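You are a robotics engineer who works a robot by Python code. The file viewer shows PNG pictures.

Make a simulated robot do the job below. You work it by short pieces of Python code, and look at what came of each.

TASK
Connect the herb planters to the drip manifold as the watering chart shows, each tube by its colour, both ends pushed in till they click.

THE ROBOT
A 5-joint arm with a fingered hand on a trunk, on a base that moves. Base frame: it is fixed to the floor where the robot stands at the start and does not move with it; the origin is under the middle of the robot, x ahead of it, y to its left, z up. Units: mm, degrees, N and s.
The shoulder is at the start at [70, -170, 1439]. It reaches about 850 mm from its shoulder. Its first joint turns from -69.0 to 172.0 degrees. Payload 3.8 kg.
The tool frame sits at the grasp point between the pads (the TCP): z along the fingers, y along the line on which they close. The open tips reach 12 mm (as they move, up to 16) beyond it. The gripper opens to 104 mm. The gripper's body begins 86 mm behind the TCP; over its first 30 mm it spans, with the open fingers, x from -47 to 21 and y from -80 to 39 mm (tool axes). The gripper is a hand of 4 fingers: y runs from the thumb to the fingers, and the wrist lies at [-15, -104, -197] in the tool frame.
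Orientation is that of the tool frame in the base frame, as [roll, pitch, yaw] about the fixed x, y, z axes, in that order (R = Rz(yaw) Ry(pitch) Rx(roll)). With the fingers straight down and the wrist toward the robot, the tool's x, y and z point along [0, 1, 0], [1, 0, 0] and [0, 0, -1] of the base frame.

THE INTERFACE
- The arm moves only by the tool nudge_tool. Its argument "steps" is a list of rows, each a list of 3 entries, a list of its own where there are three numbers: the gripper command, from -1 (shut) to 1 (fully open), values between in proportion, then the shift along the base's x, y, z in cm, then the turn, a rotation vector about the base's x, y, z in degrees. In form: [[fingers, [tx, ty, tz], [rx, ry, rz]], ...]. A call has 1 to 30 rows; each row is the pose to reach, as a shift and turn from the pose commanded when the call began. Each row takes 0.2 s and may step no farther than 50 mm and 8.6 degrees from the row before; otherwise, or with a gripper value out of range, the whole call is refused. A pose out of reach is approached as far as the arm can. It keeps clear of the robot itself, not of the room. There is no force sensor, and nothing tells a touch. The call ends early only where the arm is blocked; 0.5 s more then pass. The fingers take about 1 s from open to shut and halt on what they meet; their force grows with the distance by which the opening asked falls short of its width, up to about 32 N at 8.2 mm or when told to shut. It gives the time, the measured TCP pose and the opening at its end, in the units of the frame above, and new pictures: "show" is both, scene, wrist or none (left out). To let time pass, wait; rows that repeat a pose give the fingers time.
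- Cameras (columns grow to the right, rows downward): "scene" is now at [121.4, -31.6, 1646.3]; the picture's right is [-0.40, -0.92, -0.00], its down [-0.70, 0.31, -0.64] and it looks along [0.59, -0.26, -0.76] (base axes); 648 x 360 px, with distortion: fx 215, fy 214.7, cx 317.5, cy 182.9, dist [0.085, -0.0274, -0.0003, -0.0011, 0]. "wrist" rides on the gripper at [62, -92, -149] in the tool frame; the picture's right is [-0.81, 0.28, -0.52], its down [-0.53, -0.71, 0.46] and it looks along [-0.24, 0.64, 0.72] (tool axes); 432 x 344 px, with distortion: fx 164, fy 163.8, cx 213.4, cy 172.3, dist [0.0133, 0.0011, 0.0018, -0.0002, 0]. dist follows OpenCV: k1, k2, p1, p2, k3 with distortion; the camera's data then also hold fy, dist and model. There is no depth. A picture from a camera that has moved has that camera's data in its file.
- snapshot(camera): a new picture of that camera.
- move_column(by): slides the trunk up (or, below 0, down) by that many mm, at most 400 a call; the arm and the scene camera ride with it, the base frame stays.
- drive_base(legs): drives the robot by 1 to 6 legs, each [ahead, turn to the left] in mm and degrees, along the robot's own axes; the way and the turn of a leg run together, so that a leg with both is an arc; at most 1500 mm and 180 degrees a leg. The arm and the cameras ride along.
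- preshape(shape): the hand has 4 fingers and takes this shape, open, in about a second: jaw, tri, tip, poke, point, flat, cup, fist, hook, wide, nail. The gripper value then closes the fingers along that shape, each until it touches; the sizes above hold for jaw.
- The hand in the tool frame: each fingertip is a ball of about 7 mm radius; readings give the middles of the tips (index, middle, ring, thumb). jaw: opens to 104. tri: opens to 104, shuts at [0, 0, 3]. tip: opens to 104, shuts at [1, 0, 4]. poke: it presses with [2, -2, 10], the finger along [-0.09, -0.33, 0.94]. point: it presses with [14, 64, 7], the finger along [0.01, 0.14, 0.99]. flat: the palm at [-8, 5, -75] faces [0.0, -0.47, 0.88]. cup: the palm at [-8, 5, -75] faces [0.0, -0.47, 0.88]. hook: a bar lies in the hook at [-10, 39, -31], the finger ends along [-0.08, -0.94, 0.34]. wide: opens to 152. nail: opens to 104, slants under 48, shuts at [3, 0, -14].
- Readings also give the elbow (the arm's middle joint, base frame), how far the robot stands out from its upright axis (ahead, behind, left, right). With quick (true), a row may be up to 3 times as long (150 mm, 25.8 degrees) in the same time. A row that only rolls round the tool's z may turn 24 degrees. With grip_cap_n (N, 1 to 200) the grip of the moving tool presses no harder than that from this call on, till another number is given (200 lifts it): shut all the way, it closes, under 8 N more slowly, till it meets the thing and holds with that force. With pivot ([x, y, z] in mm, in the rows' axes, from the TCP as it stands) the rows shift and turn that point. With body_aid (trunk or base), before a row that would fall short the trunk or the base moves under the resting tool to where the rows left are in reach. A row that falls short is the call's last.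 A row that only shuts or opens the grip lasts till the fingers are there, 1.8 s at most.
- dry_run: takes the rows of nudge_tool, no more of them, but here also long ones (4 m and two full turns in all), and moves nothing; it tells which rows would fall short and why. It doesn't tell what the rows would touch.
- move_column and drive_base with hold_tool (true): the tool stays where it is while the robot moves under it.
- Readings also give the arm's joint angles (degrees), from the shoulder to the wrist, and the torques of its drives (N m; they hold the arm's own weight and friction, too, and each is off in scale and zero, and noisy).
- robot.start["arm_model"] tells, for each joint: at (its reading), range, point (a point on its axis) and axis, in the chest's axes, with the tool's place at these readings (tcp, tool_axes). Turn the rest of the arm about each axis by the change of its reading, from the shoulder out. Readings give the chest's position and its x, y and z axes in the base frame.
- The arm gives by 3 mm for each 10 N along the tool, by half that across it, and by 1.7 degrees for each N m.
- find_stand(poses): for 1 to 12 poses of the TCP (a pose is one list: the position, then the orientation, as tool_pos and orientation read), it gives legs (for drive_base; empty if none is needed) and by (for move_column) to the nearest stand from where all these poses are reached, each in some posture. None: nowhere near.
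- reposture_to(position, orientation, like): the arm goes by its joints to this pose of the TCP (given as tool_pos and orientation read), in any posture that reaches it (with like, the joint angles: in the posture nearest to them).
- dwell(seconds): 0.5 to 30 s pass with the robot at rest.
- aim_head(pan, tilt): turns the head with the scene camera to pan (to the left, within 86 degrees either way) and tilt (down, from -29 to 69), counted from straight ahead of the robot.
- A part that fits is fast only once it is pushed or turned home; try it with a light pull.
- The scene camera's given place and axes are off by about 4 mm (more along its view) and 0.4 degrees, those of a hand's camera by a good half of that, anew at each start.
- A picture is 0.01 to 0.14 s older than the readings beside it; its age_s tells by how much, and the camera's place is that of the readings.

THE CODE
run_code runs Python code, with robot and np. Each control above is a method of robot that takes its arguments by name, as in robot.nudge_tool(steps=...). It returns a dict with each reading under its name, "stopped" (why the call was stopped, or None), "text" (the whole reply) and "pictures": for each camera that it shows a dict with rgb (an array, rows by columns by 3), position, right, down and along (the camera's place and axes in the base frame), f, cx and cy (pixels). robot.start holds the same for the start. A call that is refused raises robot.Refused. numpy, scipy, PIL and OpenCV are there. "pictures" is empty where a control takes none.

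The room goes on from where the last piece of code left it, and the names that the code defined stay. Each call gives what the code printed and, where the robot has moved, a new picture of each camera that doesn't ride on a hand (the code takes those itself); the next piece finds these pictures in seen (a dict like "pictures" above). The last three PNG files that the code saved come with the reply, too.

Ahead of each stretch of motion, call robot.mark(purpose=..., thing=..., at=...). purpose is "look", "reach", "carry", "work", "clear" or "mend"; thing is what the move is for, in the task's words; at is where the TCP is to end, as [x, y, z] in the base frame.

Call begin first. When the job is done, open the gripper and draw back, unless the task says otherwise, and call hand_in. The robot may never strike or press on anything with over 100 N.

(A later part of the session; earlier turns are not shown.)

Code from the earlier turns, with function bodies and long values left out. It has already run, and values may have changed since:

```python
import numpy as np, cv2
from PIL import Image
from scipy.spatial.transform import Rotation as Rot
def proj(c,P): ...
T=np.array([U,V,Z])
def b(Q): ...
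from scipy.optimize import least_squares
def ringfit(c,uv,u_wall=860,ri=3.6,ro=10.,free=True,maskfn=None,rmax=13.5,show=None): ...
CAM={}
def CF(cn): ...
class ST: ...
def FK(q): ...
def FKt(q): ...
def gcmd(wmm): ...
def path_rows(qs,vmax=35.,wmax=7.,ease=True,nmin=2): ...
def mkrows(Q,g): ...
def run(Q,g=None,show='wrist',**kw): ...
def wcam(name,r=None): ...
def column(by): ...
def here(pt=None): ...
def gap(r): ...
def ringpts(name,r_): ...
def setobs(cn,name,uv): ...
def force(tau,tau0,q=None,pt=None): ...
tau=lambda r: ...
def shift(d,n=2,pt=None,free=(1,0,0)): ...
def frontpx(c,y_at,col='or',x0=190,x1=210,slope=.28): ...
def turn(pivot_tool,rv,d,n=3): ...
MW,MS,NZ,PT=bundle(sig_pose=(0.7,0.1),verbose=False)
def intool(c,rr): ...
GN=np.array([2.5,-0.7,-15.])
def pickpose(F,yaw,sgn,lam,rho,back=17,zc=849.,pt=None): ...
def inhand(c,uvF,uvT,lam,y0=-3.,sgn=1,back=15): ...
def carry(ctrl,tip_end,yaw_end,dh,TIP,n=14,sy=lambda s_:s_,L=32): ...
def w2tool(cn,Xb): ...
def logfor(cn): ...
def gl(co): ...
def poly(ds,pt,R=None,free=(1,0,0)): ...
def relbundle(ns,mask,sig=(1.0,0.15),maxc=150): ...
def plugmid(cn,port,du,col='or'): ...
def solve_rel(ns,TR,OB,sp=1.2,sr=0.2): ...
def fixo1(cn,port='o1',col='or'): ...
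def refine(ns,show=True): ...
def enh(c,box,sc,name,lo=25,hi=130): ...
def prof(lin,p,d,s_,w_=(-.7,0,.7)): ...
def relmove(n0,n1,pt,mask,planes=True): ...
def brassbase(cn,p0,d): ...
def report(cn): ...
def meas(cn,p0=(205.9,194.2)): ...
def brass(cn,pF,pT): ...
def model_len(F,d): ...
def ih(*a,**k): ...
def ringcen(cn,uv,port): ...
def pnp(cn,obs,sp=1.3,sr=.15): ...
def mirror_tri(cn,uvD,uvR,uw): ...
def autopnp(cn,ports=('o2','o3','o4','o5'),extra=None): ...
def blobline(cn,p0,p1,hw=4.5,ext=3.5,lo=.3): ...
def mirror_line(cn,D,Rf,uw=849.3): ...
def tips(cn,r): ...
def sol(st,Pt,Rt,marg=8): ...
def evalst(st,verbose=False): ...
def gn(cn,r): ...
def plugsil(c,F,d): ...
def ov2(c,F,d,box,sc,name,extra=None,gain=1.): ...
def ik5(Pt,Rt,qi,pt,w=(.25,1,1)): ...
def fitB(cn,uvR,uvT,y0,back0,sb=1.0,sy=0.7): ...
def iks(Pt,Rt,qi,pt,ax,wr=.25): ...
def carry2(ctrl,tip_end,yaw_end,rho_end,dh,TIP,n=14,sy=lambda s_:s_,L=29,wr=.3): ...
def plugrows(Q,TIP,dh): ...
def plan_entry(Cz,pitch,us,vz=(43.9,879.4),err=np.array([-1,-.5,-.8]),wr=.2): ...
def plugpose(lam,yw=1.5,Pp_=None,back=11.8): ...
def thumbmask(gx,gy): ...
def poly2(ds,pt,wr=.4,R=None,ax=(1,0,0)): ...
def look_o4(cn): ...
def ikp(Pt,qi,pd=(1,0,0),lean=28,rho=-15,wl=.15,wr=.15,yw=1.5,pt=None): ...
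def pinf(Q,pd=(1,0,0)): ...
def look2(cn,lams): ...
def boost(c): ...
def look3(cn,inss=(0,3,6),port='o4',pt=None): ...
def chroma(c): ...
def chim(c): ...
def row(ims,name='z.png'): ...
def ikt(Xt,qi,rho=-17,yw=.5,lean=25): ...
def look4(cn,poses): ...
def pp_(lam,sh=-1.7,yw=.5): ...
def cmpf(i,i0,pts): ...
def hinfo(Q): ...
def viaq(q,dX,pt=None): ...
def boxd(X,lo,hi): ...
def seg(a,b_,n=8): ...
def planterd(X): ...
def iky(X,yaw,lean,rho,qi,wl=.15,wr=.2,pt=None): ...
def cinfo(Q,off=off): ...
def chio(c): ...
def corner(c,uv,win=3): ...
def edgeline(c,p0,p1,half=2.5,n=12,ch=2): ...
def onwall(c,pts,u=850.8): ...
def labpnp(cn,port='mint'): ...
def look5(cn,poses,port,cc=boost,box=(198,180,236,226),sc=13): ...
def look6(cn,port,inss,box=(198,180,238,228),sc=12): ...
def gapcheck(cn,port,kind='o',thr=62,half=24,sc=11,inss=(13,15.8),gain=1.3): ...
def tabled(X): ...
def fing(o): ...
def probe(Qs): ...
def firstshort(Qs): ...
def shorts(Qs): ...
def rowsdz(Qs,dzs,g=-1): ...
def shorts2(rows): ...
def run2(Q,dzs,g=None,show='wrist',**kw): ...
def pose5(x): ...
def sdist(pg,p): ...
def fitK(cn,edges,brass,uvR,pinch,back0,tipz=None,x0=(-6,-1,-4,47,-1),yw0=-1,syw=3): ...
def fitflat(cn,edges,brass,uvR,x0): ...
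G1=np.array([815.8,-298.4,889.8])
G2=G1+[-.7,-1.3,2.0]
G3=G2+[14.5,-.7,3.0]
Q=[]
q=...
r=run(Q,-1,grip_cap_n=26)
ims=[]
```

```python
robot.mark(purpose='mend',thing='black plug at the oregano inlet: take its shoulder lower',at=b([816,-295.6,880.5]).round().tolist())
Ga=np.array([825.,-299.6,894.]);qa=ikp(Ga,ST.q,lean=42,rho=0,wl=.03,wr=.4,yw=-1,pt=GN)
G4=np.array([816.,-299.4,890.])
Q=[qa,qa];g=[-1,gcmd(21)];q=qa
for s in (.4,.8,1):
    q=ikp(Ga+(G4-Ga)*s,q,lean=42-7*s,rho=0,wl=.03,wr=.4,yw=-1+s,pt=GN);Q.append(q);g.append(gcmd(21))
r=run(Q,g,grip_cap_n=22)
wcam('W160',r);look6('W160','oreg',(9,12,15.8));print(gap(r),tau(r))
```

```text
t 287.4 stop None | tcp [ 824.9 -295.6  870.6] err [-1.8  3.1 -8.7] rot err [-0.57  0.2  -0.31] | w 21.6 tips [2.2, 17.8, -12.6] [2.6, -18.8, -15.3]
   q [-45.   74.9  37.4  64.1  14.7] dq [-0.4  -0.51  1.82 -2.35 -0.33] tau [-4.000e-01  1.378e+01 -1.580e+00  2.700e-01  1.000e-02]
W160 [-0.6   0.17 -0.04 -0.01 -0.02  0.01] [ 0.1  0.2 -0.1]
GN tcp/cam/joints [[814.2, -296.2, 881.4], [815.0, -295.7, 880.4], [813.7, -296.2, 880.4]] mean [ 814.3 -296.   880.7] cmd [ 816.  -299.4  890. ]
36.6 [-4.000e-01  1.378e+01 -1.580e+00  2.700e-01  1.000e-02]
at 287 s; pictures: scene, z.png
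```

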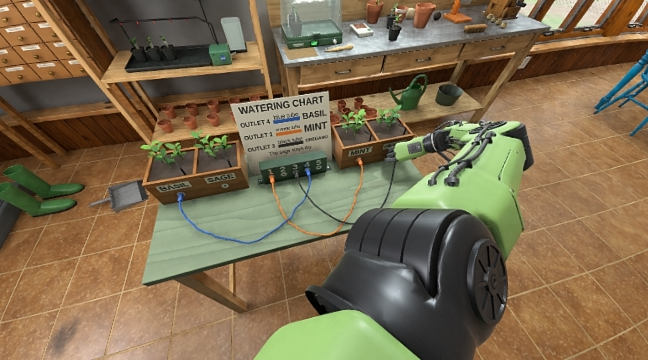

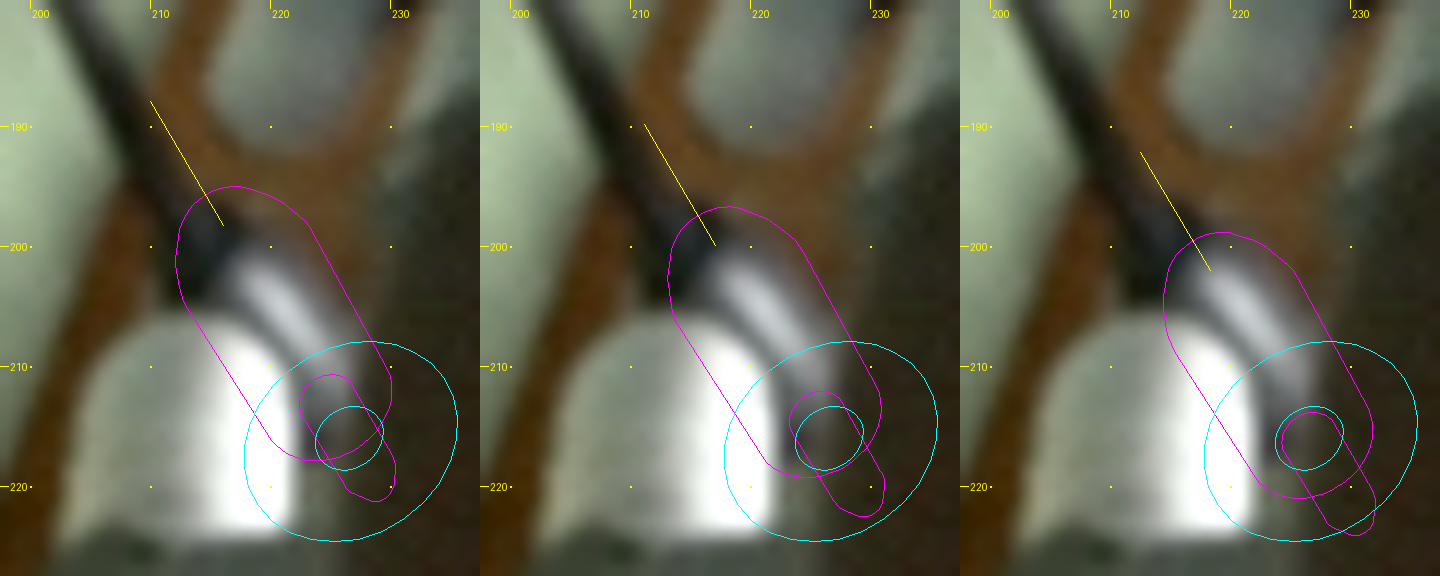

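```python
robot.mark(purpose='work',thing='black plug into the oregano inlet till it clicks',at=b([825,-295.6,881]).round().tolist())
G5=G4+[.5,.2,-.2];q=ikp(G5,ST.q,lean=35,rho=0,wl=.03,wr=.4,yw=0,pt=GN)
Q=[q]
G6=G5+[7.5,-.3,1.0]
for s in (.3,.7,1):
    q=ikp(G5+(G6-G5)*s,q,lean=35+4.5*s,rho=0,wl=.03,wr=.4,yw=-1*s,pt=GN);Q.append(q)
r=run(Q,-1,grip_cap_n=26)
wcam('W161',r);look6('W161','oreg',(12,14,15.8));print(gap(r),tau(r));force(tau(r),np.array([0.3,14.0,-1.9,0.32,0]),pt=GN)
```

```text
t 288.7 stop None | tcp [ 832.9 -294.7  870.7] err [ -2.8   3.9 -10.4] rot err [-0.75  0.17 -0.25] | w 8.1 tips [3.5, 8.8, -12.6] [3.1, -14.3, -14.8]
   q [-41.5  73.   35.9  64.5   9.4] dq [-0.52 -0.53  2.09 -2.54 -0.66] tau [ 0.96 15.74 -2.78 -0.48 -0.16]
W161 [-0.54  0.52 -0.27 -0.02 -0.02  0.01] [ 0.2  0.2 -0.1]
GN tcp/cam/joints [[821.3, -295.4, 880.4], [822.2, -295.3, 881.0], [821.9, -295.3, 880.3]] mean [ 821.8 -295.3  880.6] cmd [ 824.  -299.5  890.8]
23.1 [ 0.96 15.74 -2.78 -0.48 -0.16]
F on hand [-4.3  2.2 -0.3] +- [0.8 0.6 1.1] resid [-0.21  0.05  0.05  0.   -0.01]
at 289 s; pictures: scene, z.png
```

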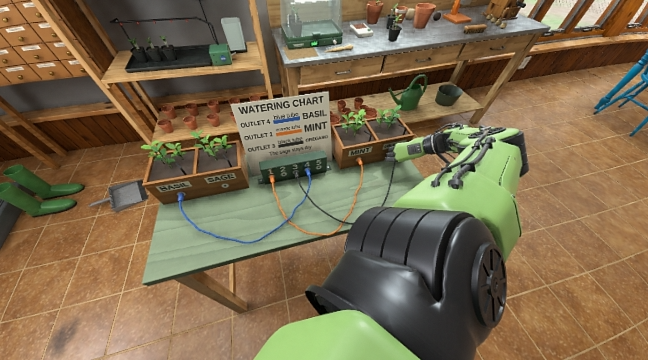

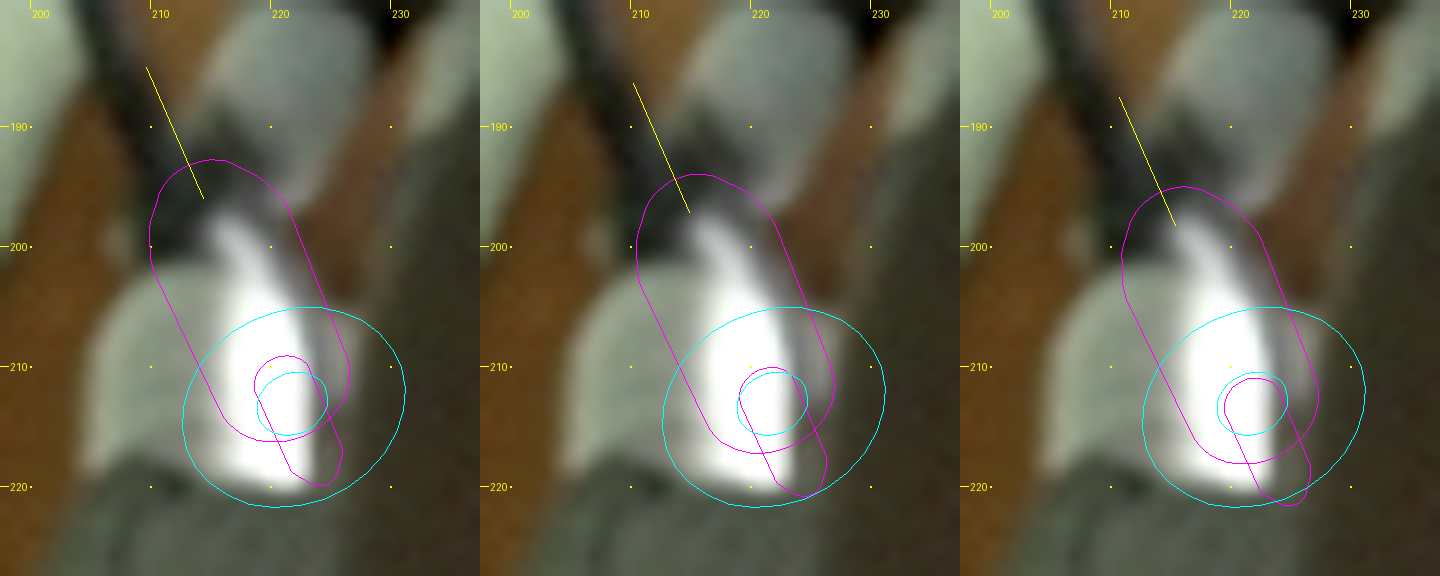

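```python
G7=G6+[7.5,-.5,2.2];Q=[];q=ST.q
for s in (.35,.75,1,1):
    q=ikp(G6+(G7-G6)*s,q,lean=39.5+4.5*s,rho=0,wl=.03,wr=.4,yw=-1-s,pt=GN);Q.append(q)
r=run(Q,-1,grip_cap_n=30)
wcam('W162',r);look6('W162','oreg',(12,14,15.8));print(gap(r),tau(r));force(tau(r),np.array([0.3,14.0,-1.9,0.32,0]),pt=GN)
```

```text
t 289.8 stop None | tcp [ 839.6 -294.7  875.2] err [-4.5  4.1 -9.3] rot err [-0.32  0.08 -0.36] | w 7.0 tips [2.8, 11.3, -13.3] [4.2, -12.5, -15.9]
   q [-37.1  70.6  32.9  66.5   3.9] dq [-0.25 -0.87  1.7  -2.04 -0.75] tau [ 2.13 19.42 -2.94 -1.08 -0.25]
W162 [-0.7  -0.62  0.43  0.03 -0.03  0.01] [-0.1  0.2  0. ]
GN tcp/cam/joints [[827.0, -295.8, 883.7], [828.2, -295.5, 882.4], [828.5, -295.9, 881.8]] mean [ 827.9 -295.7  882.6] cmd [ 831.5 -300.   893. ]
23.8 [ 2.13 19.42 -2.94 -1.08 -0.25]
F on hand [-9.9  3.3 -2.3] +- [0.9 0.6 1. ] resid [-0.8   0.69  0.26 -0.02  0.08]
at 290 s; pictures: scene, z.png
```

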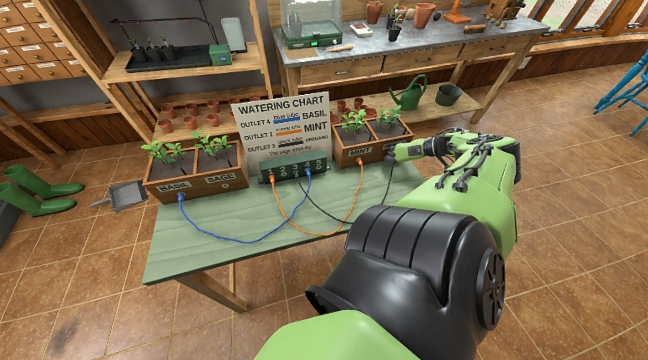

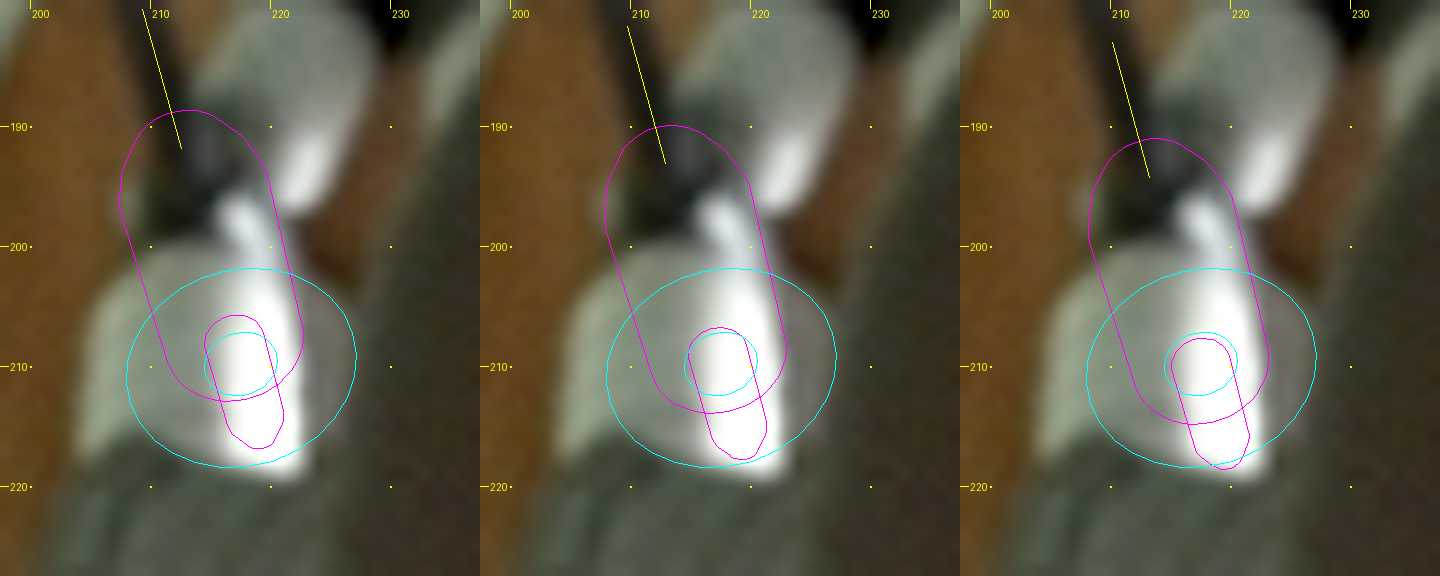

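```python
G8=G7+[2.6,-.2,.6];q=ikp(G8,ST.q,lean=45.5,rho=0,wl=.03,wr=.4,yw=-2.2,pt=GN)
r=run([q],-1,grip_cap_n=32)
wcam('W163',r);look6('W163','oreg',(12,14,15.8));print(gap(r),tau(r));force(tau(r),np.array([0.3,14.0,-1.9,0.32,0]),pt=GN)
```

```text
t 290.4 stop None | tcp [ 842.7 -294.   875.9] err [-4.3  5.  -9.7] rot err [-0.16  0.21 -0.52] | w 7.3 tips [3.9, 9.9, -13.1] [5.2, -13.0, -15.8]
   q [-35.5  69.7  31.9  67.    2.1] dq [-0.25 -0.97  1.75 -2.11 -0.62] tau [ 2.7  20.1  -2.65 -1.02 -0.33]
W163 [-0.41 -0.48  0.27  0.02 -0.02  0.  ] [-0.1  0.2 -0. ]
GN tcp/cam/joints [[829.8, -295.0, 883.9], [830.1, -295.4, 882.5], [830.7, -295.7, 881.5]] mean [ 830.2 -295.4  882.7] cmd [ 834.1 -300.2  893.6]
22.9 [ 2.7  20.1  -2.65 -1.02 -0.33]
F on hand [-11.1   2.8  -3.1] +- [0.9 0.6 1. ] resid [-0.84  0.5   0.25 -0.01  0.04]
at 290 s; pictures: scene, z.png
```

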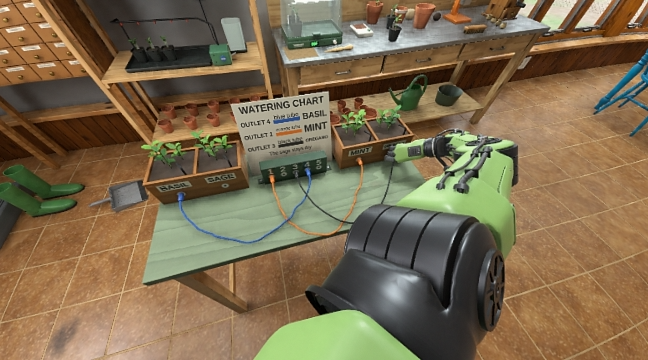

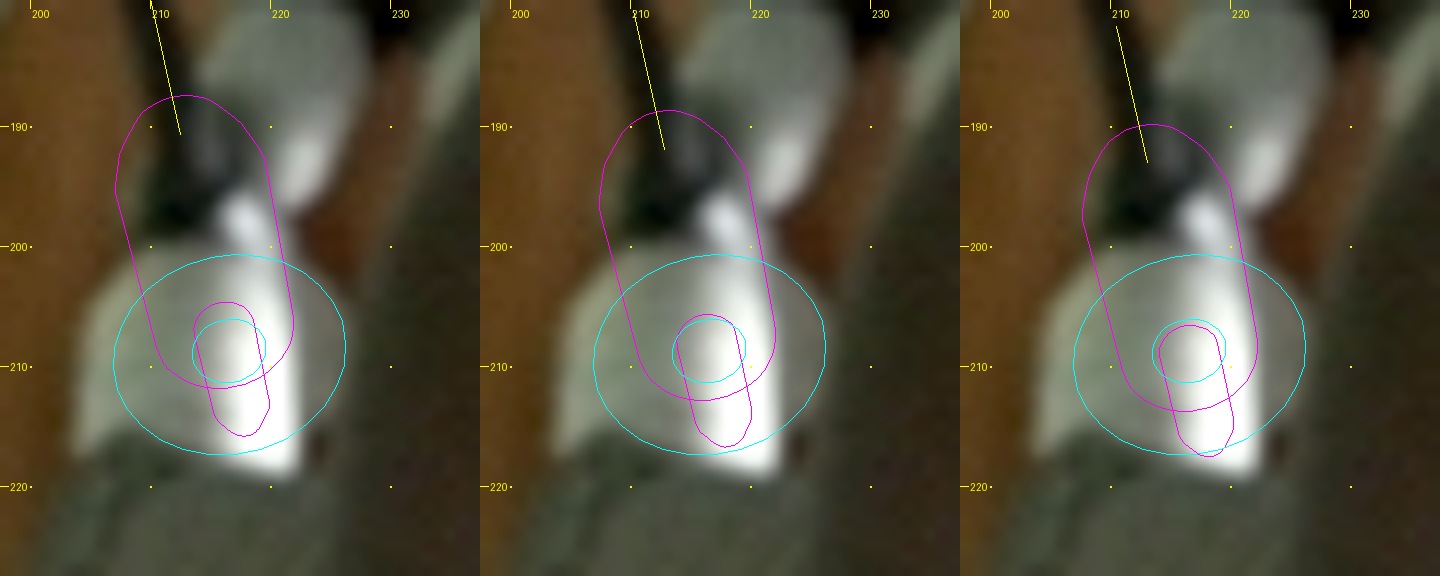

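```python
robot.mark(purpose='clear',thing='black plug in the oregano inlet',at=b([821,-295.6,928]).round().tolist())
Ga=G8+[-4,.6,-1.2];qa=ikp(Ga,ST.q,lean=43,rho=0,wl=.03,wr=.4,yw=-1,pt=GN)
Gb=np.array([826.,-299.4,892.4]);qb=ikp(Gb,qa,lean=41,rho=0,wl=.03,wr=.4,yw=-.5,pt=GN)
Gc=np.array([822.5,-299.4,893]);qc=ikp(Gc,qb,lean=39,rho=0,wl=.03,wr=.4,yw=0,pt=GN)
r=run([qa,qa,qb,qc],[-1,gcmd(24),gcmd(24),gcmd(24)],grip_cap_n=22)
wcam('W164',r);look6('W164','oreg',(12,14,15.8));Image.open('z.png').save('z0.png');print(gap(r),tau(r))
r=column(46)
wcam('W165');cn='W165';labpnp(cn,'oreg')
m=proj(CF(cn),b(PT['oreg']-[10,0,0]))[0];half=22;box=(int(m[0])-half,int(m[1])-half,int(m[0])+half,int(m[1])+half);ims=[]
c2=boost(CF(cn))
for ins in (13,15.8):
    ov2(c2,b(PT['oreg']+[ins-15.8,0,0]),T.T@np.array([1.,0,0]),box,11,'z.png',extra=[ringpts('oreg',10.9)]);ims.append(Image.open('z.png').copy())
ims.append(Image.fromarray(np.asarray(c2['rgb'][box[1]:box[3],box[0]:box[2]]).astype(np.uint8)).resize(ims[0].size,Image.BICUBIC))
row(ims)
```

```text
t 292.3 stop None | tcp [ 831.7 -295.   873. ] err [-1.9  3.7 -9.6] rot err [-0.49  0.14 -0.37] | w 24.7 tips [2.7, 19.9, -13.6] [1.9, -19.9, -15.1]
   q [-43.5  74.5  36.8  63.9  13.2] dq [-0.42 -0.56  1.94 -2.52 -0.61] tau [-0.06 14.62 -1.84  0.2   0.05]
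W164 [ 0.31  0.42 -0.38 -0.02  0.01 -0.  ] [ 0.1  0.  -0.2]
GN tcp/cam/joints [[820.6, -295.6, 883.4], [821.7, -295.7, 882.5], [820.5, -296.0, 882.7]] mean [ 820.9 -295.8  882.9] cmd [ 822.5 -299.4  893. ]
39.8 [-0.06 14.62 -1.84  0.2   0.05]
t 293.5 stop None | tcp [ 833.3 -296.2  918.3] err [ -0.3   2.5 -10.3] rot err [-0.41  0.14 -0.21] | w 24.7 tips [2.7, 19.9, -13.6] [1.9, -19.9, -15.1]
   q [-43.5  74.7  36.5  64.3  13.5] dq [-0.42 -0.36  1.64 -2.12 -0.31] tau [ 0.4  14.61 -1.99  0.4   0.05]
   chest [243.8, 47.1, 1318.4] [ 245.2   48.2 1319.1]
W165 [-0.51 -0.87  0.38  0.04 -0.02  0.01] [-0.2  0.1  0.1]
at 293 s; pictures: scene, z0.png, z.png
```

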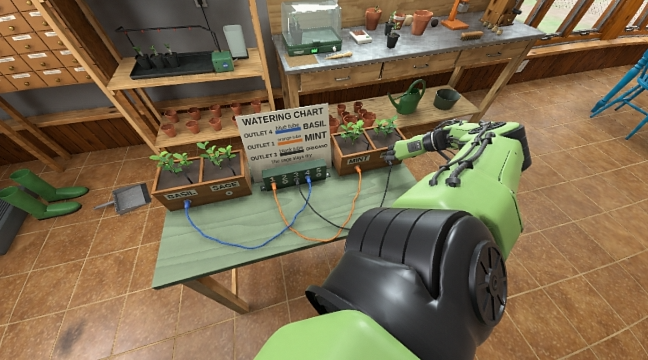

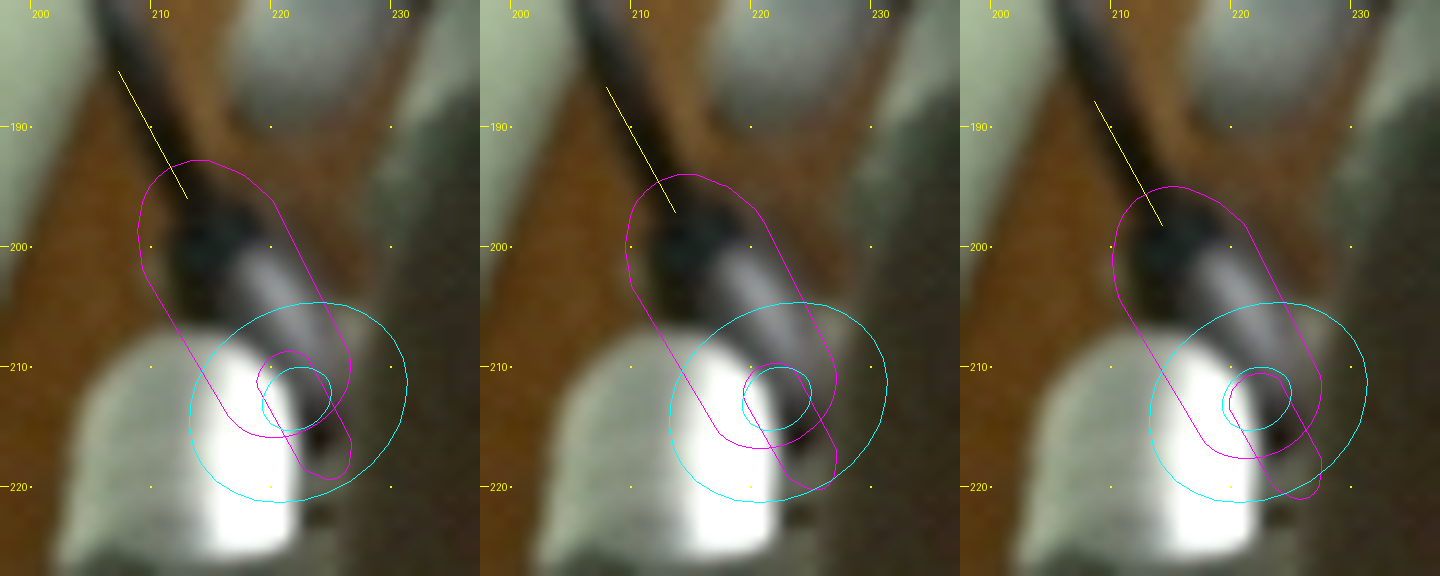

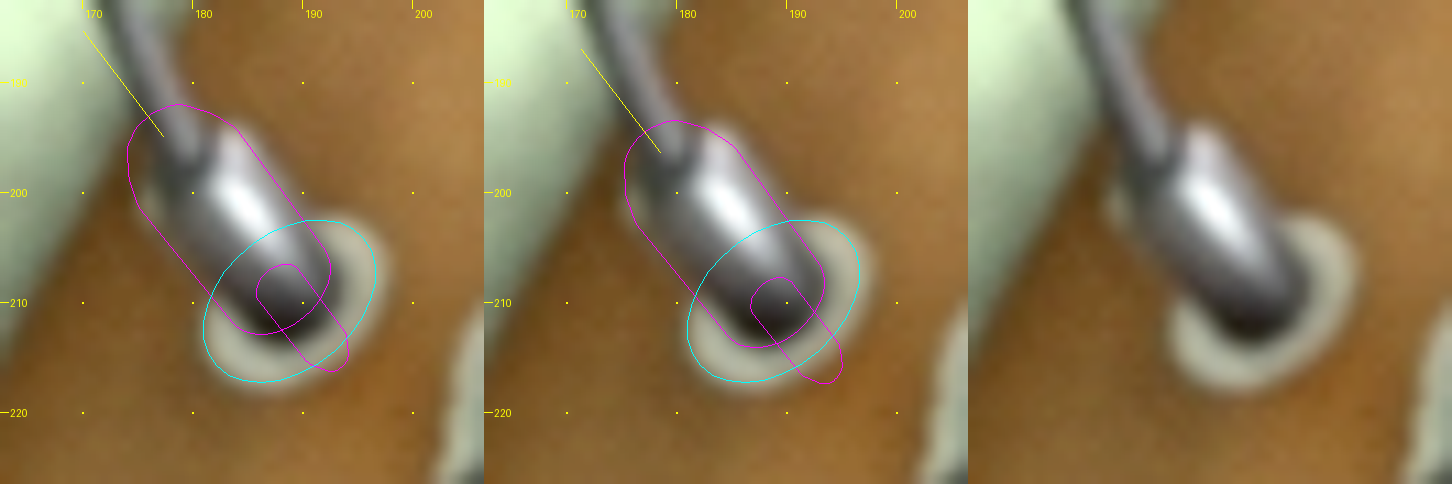

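```python
cn='W165';labpnp(cn,'oreg');c=CF(cn)
# plug silhouette mask from the model
H_,W_=CAM[cn]['rgb'].shape[:2]
pts=[]
for u_ in np.linspace(815,849,12):
    for a in np.linspace(0,2*np.pi,24):
        pts.append(b([u_,PT['oreg'][1]+7.5*np.cos(a),PT['oreg'][2]+7.5*np.sin(a)]))
pp=proj(c,np.array(pts));import cv2
mk=np.zeros((H_,W_),np.uint8);cv2.fillConvexPoly(mk,cv2.convexHull(pp.round().astype(np.int32)),1);msk=mk==0
p=proj(c,b(PT['oreg']))[0]
o=ringfit(c,p,u_wall=849.,rmax=14.5,free=False,ri=3.6,ro=10.9,maskfn=lambda gx,gy:msk[gy,gx])
print(o, p)
pnp(cn,{'oreg':o[0]});c2=boost(CF(cn));ims=[]
for ins in (13,14.4,15.8):
    ov2(c2,b(PT['oreg']+[ins-15.8,0,0]),T.T@np.array([1.,0,0]),box,11,'z.png',extra=[ringpts('oreg',10.9)]);ims.append(Image.open('z.png').copy())
row(ims)
```

```text
W165 [-0.51 -0.87  0.38  0.04 -0.02  0.01] [-0.2  0.1  0.1]
(array([189.4406066 , 209.42083889]), array([ 849.        , -295.04039992,  880.1717043 ]), array([1.59172838]), np.float64(3.6581123918642273)) [188.76309837 209.6216095 ]
W165 [-1.11 -0.69 -0.01  0.03 -0.05  0.02] res px [-0.05 -0.03] [ 693.  -387.5  999.9]
at 293 s; pictures: z.png
```

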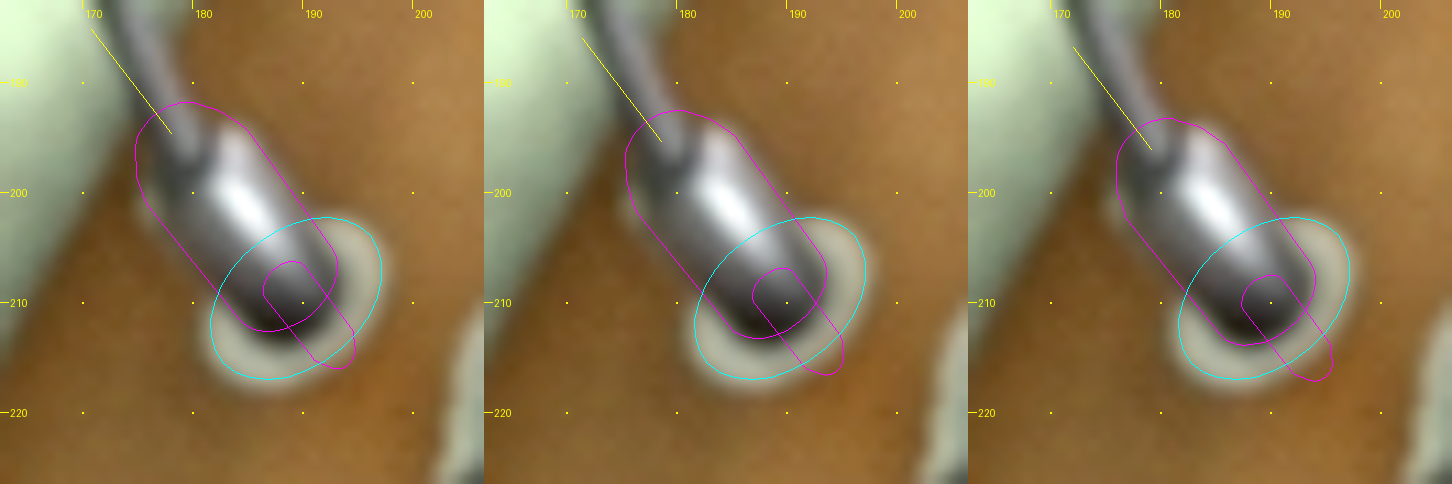

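```python
Image.fromarray(CAM['W165']['rgb']).resize((1296,1032),Image.BICUBIC).save('w.png')
print({k:np.round(v,1).tolist() for k,v in PT.items()})
G0=here(GN)[0];print(G0)
q=ST.q;qs=[]
for G_,ln,yw_ in (([790,-302,950],22,2),([740,-310,985],15,8),([690,-320,1020],10,15)):
    q=ikp(np.array(G_,float),q,lean=ln,rho=0,wl=.03,wr=.3,yw=yw_,pt=GN);qs.append(q)
pinf(qs)
print(robot.start['arm_model'] if False else '')
```

```text
{'basil': [849.1, 471.1, 879.2], 'mint': [849.0, -159.1, 879.3], 'o1': [849.0, 176.2, 879.4], 'o2': [849.0, 132.1, 879.4], 'o3': [849.0, 88.0, 879.4], 'o4': [849.0, 43.9, 879.4], 'o5': [849.0, -0.2, 879.4], 'oreg': [849.0, -295.4, 879.3], 'sage': [848.9, 335.0, 879.4]}
[ 822.50000068 -299.40000058  938.99999948]
[ 789.7 -302.7  947.5] skew 2.0 lean 20.1 rho -0.0 mid [ 786. -304.  994.] ring [ 798. -305. 1008.] cam [ 684. -390. 1056.] q [-54.4  81.4  36.3  71.1  29.1]
[ 738.7 -310.5  982.8] skew 8.0 lean -2.6 rho -0.2 mid [ 753. -314. 1027.] ring [ 769. -317. 1035.] cam [ 674. -394. 1122.] q [-65.1  86.5  31.5  85.6  48.4]
[ 688.  -320.2 1018.2] skew 15.0 lean -19.0 rho -0.3 mid [ 714. -329. 1057.] ring [ 730. -334. 1060.] cam [ 654. -406. 1166.] q [-70.   86.1  26.   99.5  60.9]
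at 293 s; pictures: w.png
```

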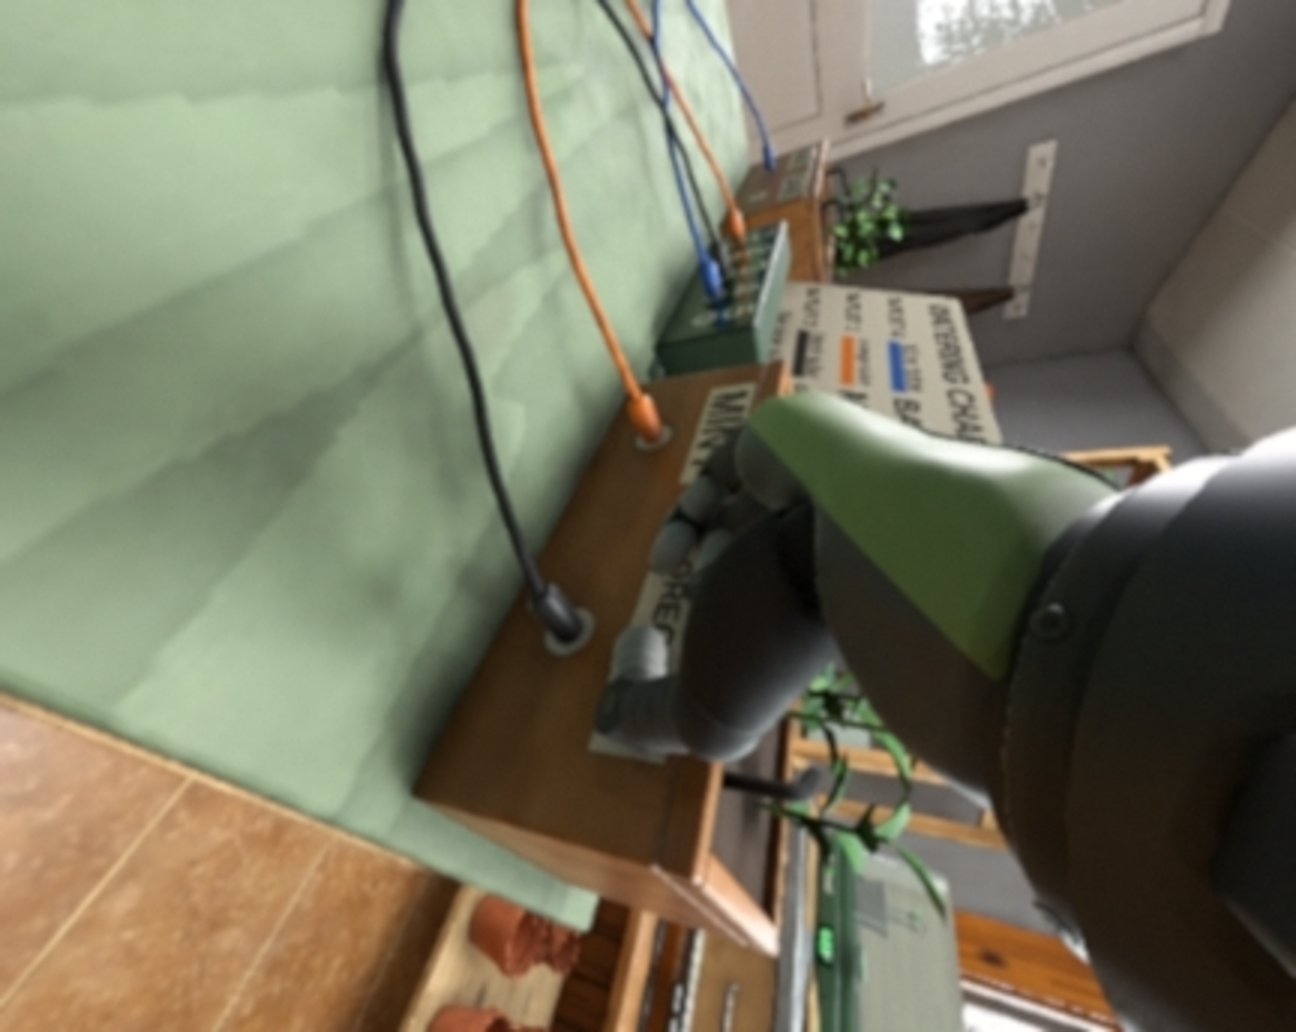

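```python
def ikmin(G_,qi):
    R0_=FKt(ST.q)[1]
    def f(q):
        P,R=FKt(q);return np.r_[(P+R@GN-G_)*10,np.degrees(Rot.from_matrix(R@R0_.T).as_rotvec())*.6,(q-qi)*.3]
    return least_squares(f,qi).x
q=ST.q;qs=[]
for G_ in ([790,-310,955],[740,-335,995],[690,-360,1040]):
    q=ikmin(np.array(G_,float),q);qs.append(q)
pinf(qs)
Q=path_rows(qs);g=np.r_[np.full(2,gcmd(24)),np.linspace(gcmd(24),1,len(Q)-2)]
d=robot.dry_run(steps=mkrows(Q,g));print(len(Q),d['text'][:400])
pinf(Q)
```

```text
[ 790.4 -310.5  952.4] skew -4.2 lean 33.9 rho -3.2 mid [ 776. -315.  997.] ring [ 784. -316. 1013.] cam [ 672. -415. 1028.] q [-45.6  75.3  29.6  78.1  14.3]
[ 740.3 -335.3  992.4] skew -8.5 lean 30.4 rho -8.2 mid [ 729. -345. 1037.] ring [ 738. -346. 1052.] cam [ 635. -455. 1064.] q [-47.2  74.7  18.   97.2  14.2]
[ 690.3 -360.1 1037.4] skew -10.1 lean 30.2 rho -11.8 mid [ 679. -373. 1081.] ring [ 688. -375. 1096.] cam [ 589. -487. 1101.] q [-46.3  73.    4.1 114.6  13.3]
8 would fall short: row 6, 7, 8 (row 6: the arm is stretched; short by 30.0 mm and 1.0 degrees; no clear posture reaches the last pose from here; with body_aid the robot looks for a place from which the rows are in reach)
fingertips at the last pose, as now bent (base frame): [[517.0, -562.0, 1035.0], [503.0, -590.0, 1063.0], [510.0, -598.0, 1078.0], [509.0, -601.0, 1028.0]]
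[ 813.9 -302.5  940. ] skew -1.3 lean 36.4 rho -0.9 mid [ 797. -305.  984.] ring [ 805. -305. 1000.] cam [ 687. -398. 1014.] q [-43.9  75.2  33.6  69.6  14. ]
[ 795.4 -308.7  949.1] skew -3.6 lean 34.4 rho -2.7 mid [ 781. -313.  994.] ring [ 788. -314. 1009.] cam [ 676. -411. 1024.] q [-45.3  75.3  30.6  76.2  14.3]
[ 773.2 -318.2  964.8] skew -6.1 lean 32.4 rho -5.0 mid [ 760. -325. 1010.] ring [ 768. -326. 1025.] cam [ 661. -429. 1039.] q [-46.4  75.2  26.   84.8  14.3]
[ 752.2 -329.   981.3] skew -7.7 lean 31.0 rho -7.0 mid [ 740. -337. 1026.] ring [ 749. -339. 1041.] cam [ 645. -446. 1055.] q [-47.1  74.9  21.1  92.6  14.2]
[ 732.7 -339.3  999.7] skew -8.9 lean 30.1 rho -8.9 mid [ 721. -349. 1044.] ring [ 730. -351. 1060.] cam [ 629. -461. 1071.] q [-47.2  74.5  15.9 100.2  14.1]
[ 712.8 -349.6 1017.8] skew -9.7 lean 29.8 rho -10.5 mid [ 702. -361. 1062.] ring [ 711. -363. 1077.] cam [ 611. -474. 1086.] q [-47.   73.9  10.4 107.2  13.8]
[ 697.5 -356.9 1031.1] skew -10.0 lean 30.0 rho -11.4 mid [ 686. -369. 1075.] ring [ 695. -371. 1090.] cam [ 596. -483. 1096.] q [-46.6  73.3   6.1 112.3  13.4]
[ 690.3 -360.1 1037.4] skew -10.1 lean 30.2 rho -11.8 mid [ 679. -373. 1081.] ring [ 688. -375. 1096.] cam [ 589. -487. 1101.] q [-46.3  73.    4.1 114.6  13.3]
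at 293 s; pictures: scene
```

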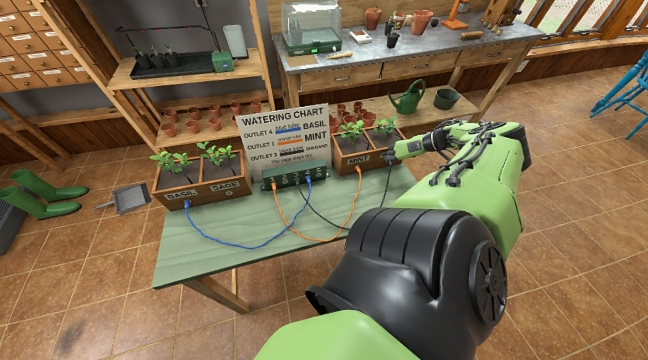

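```python
for qe in ([-48,75,24,98,14],[-50,75,22,103,14],[-47.2,74.5,16,100,14]):
    qe=np.array(qe,float);Q=path_rows([ikmin(np.array([792,-308,955.]),ST.q),qe]);g=np.r_[np.full(2,gcmd(24)),np.linspace(gcmd(24),1,len(Q)-2)]
    d=robot.dry_run(steps=mkrows(Q,g));print(len(Q),d['text'][:200]);pinf([Q[0],Q[2],Q[-1]])
```

```text
5 every row is in reach
fingertips at the last pose, as now bent (base frame): [[580.0, -525.0, 982.0], [568.0, -555.0, 1010.0], [577.0, -562.0, 1025.0], [574.0, -564.0, 975.0]]
[ 813.4 -304.1  941.4] skew -1.2 lean 36.4 rho -0.8 mid [ 797. -306.  985.] ring [ 804. -307. 1002.] cam [ 687. -399. 1015.] q [-43.9  75.2  33.2  70.   14.1]
[ 764.5 -307.6  967.8] skew -8.5 lean 30.8 rho -7.5 mid [ 753. -317. 1013.] ring [ 761. -318. 1028.] cam [ 659. -426. 1040.] q [-47.   75.3  26.6  88.   14.3]
[ 736.6 -302.3  984.5] skew -12.8 lean 27.6 rho -12.7 mid [ 727. -316. 1029.] ring [ 737. -318. 1043.] cam [ 644. -435. 1050.] q [-48.  75.  24.  98.  14.]
6 every row is in reach
fingertips at the last pose, as now bent (base frame): [[559.0, -524.0, 992.0], [549.0, -555.0, 1020.0], [558.0, -563.0, 1034.0], [553.0, -563.0, 983.0]]
[ 814.3 -303.4  941.1] skew -1.2 lean 36.5 rho -0.8 mid [ 798. -306.  985.] ring [ 805. -306. 1001.] cam [ 688. -398. 1015.] q [-43.8  75.2  33.3  69.7  14.1]
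[ 769.4 -310.4  964. ] skew -7.4 lean 31.4 rho -6.2 mid [ 757. -318. 1009.] ring [ 766. -319. 1024.] cam [ 661. -425. 1038.] q [-47.   75.4  27.1  85.7  14.4]
[ 716.8 -308.9  993.9] skew -14.1 lean 24.9 rho -14.2 mid [ 710. -323. 1038.] ring [ 720. -325. 1053.] cam [ 632. -446. 1061.] q [-50.  75.  22. 103.  14.]
6 every row is in reach
fingertips at the last pose, as now bent (base frame): [[565.0, -558.0, 996.0], [551.0, -585.0, 1026.0], [559.0, -592.0, 1041.0], [556.0, -597.0, 991.0]]
[ 814.3 -301.9  940.2] skew -1.3 lean 36.4 rho -0.9 mid [ 798. -304.  984.] ring [ 805. -305. 1000.] cam [ 688. -397. 1014.] q [-43.9  75.2  33.6  69.6  14. ]
[ 775.  -315.9  965.4] skew -6.2 lean 32.5 rho -5.2 mid [ 762. -323. 1010.] ring [ 770. -324. 1026.] cam [ 663. -427. 1040.] q [-46.3  75.3  26.2  84.7  14.4]
[ 733.3 -339.2  999.4] skew -9.0 lean 30.2 rho -8.8 mid [ 722. -349. 1044.] ring [ 731. -351. 1059.] cam [ 629. -461. 1070.] q [-47.2  74.5  16.  100.   14. ]
at 293 s; pictures: scene
```

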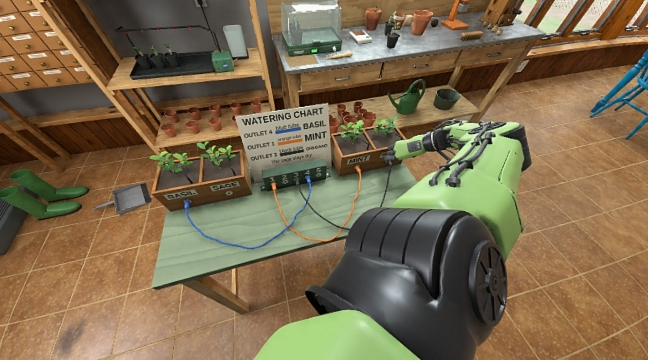

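```python
qe=np.array([-50,75,22,103,14.]);Q=path_rows([ikmin(np.array([792,-308,955.]),ST.q),qe]);g=np.r_[gcmd(24),np.linspace(gcmd(24),1,len(Q)-1)]
robot.mark(purpose='clear',thing='hand away from the tubes and planters',at=FK(qe)[0].round().tolist())
r=run(Q,g,show='both')
wcam('W166',r)
Image.fromarray(CAM['W166']['rgb']).resize((1296,1032),Image.BICUBIC).save('w.png')
s=r['pictures']['scene']['rgb'];Image.fromarray(s[90:270,130:450]).resize((1600,900),Image.LANCZOS).save('s.png')
```

```text
t 295.1 stop None | tcp [ 723.7 -302.3  974.9] err [ -1.1   0.7 -10.2] rot err [-0.46  0.24 -0.2 ] | w 92.6 tips [0.4, 55.1, 2.6] [-0.4, -57.0, 1.7]
   q [-50.7  74.6  23.7 100.9  13.5] dq [-0.7 -0.4  1.7 -2.1 -0.5] tau [-2.05 12.67 -2.48  0.63  0.09]
at 295 s; pictures: scene, w.png, s.png
```

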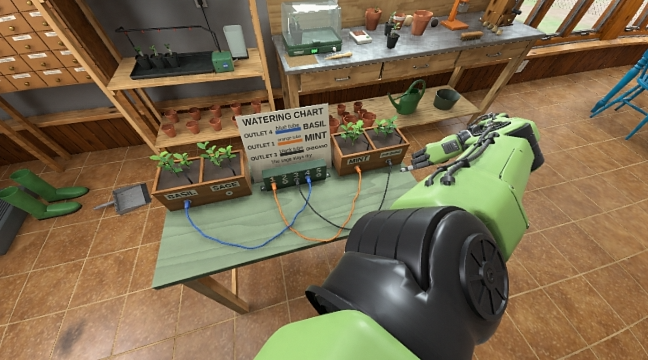

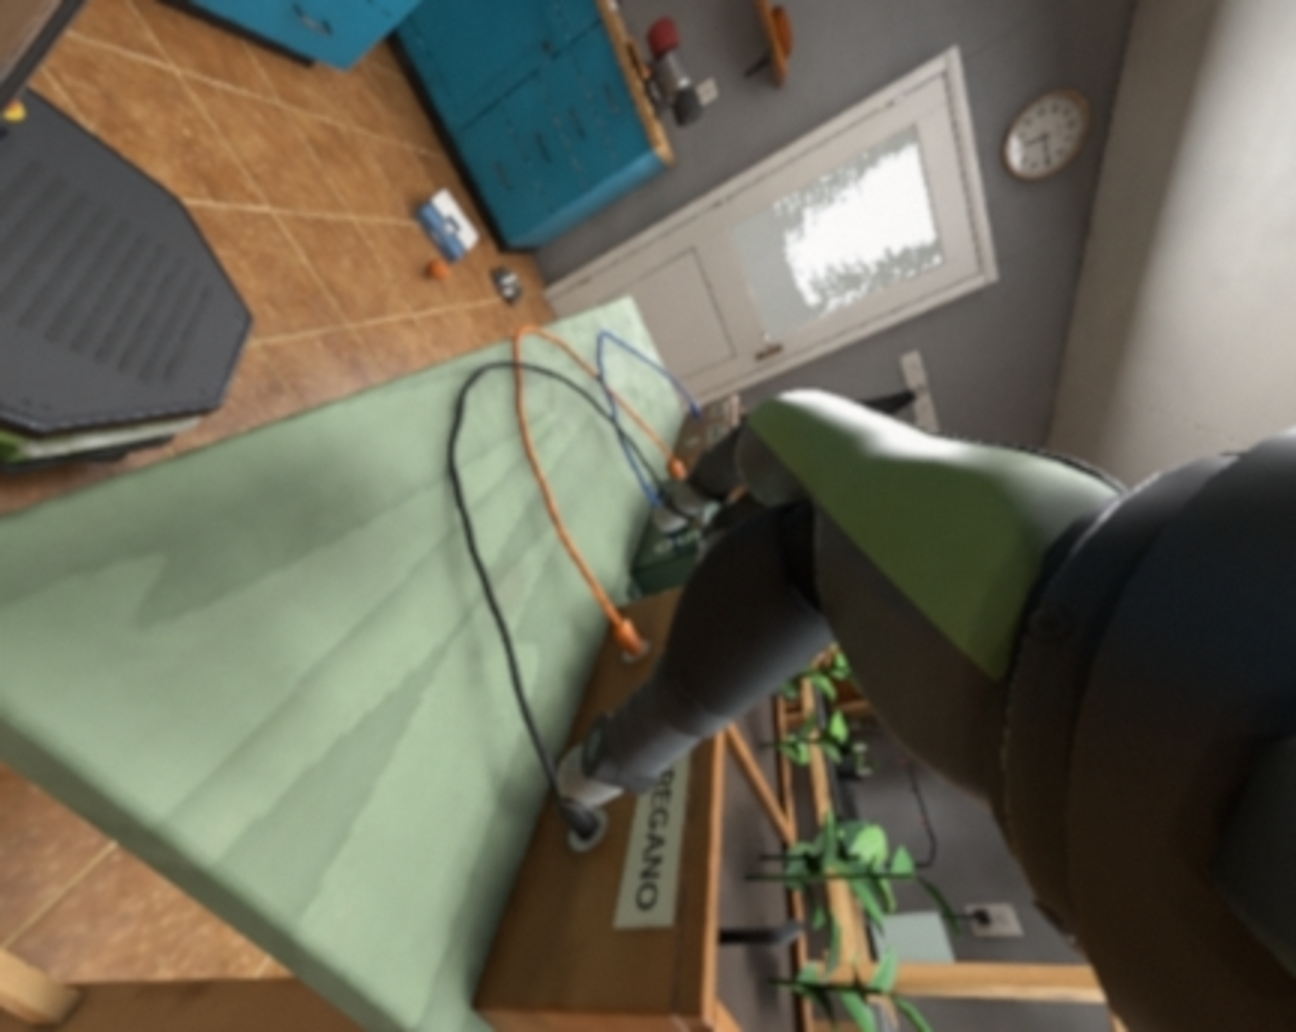

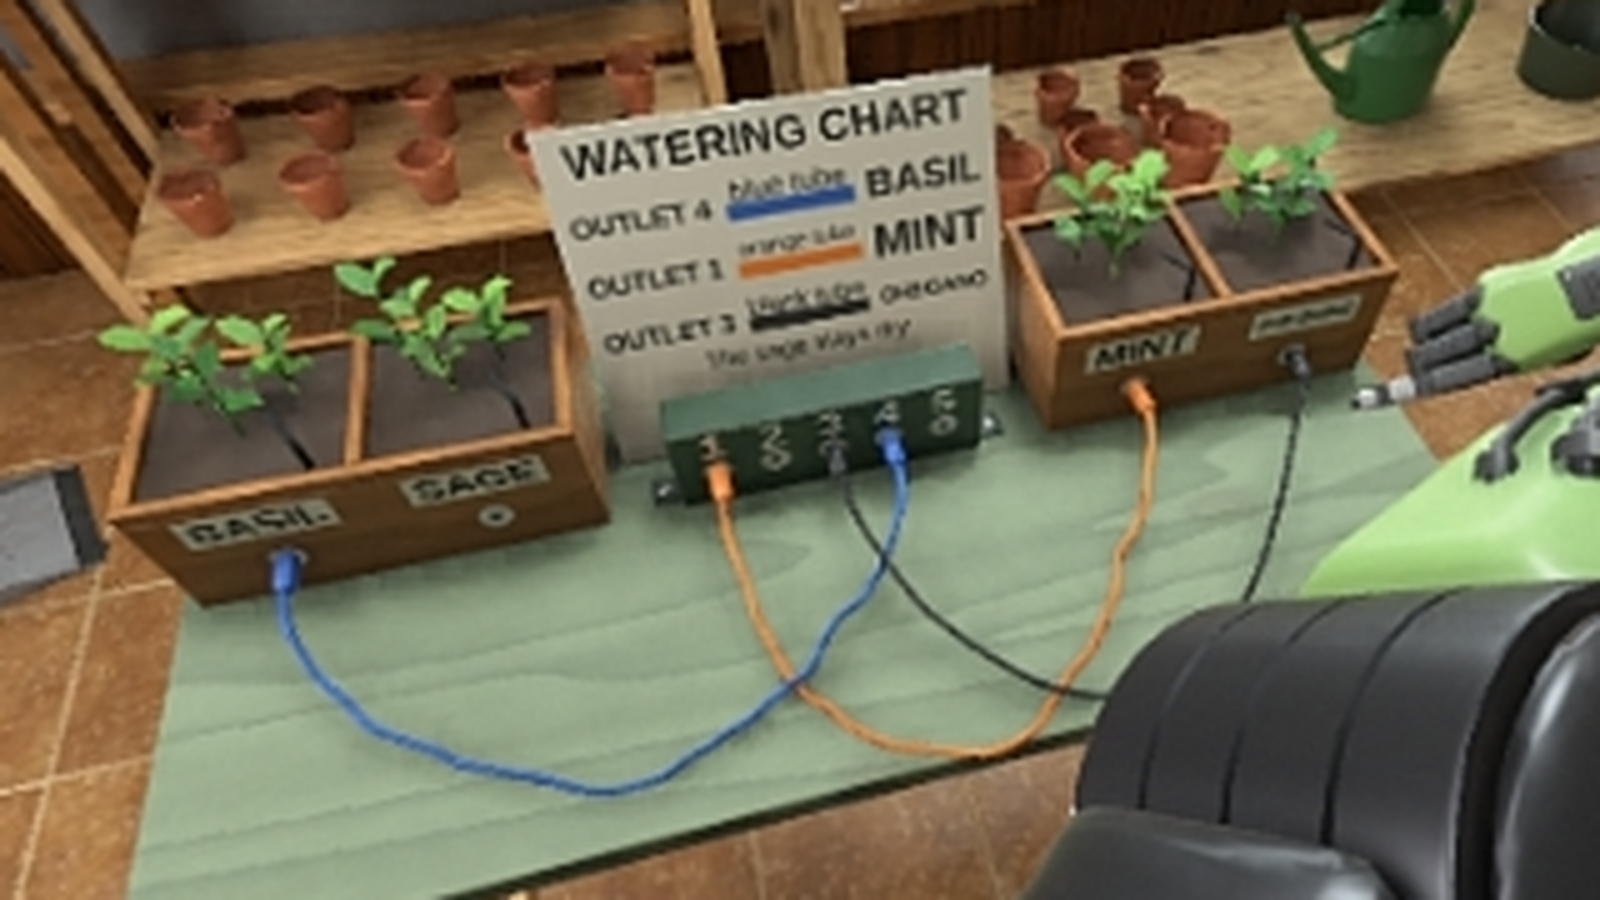

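```python
cn='W165';c=CF(cn);c2=boost(c);ims=[]
for port,half in (('mint',18),('o4',14),('o3',14),('o1',14),('basil',12)):
    m=proj(c,b(PT[port]-[12,0,0]))[0];box=(int(m[0])-half,int(m[1])-half,int(m[0])+half,int(m[1])+half)
    ov2(c2,b(PT[port]),T.T@np.array([1.,0,0]),box,12,'z.png',extra=[ringpts(port,10.9)]);ims.append(Image.open('z.png').resize((340,340),Image.BICUBIC))
row(ims)
Image.fromarray(robot.start['pictures']['scene']['rgb']).resize((1296,720),Image.LANCZOS).save('s0.png')
```

```text
at 295 s; pictures: z.png, s0.png
```

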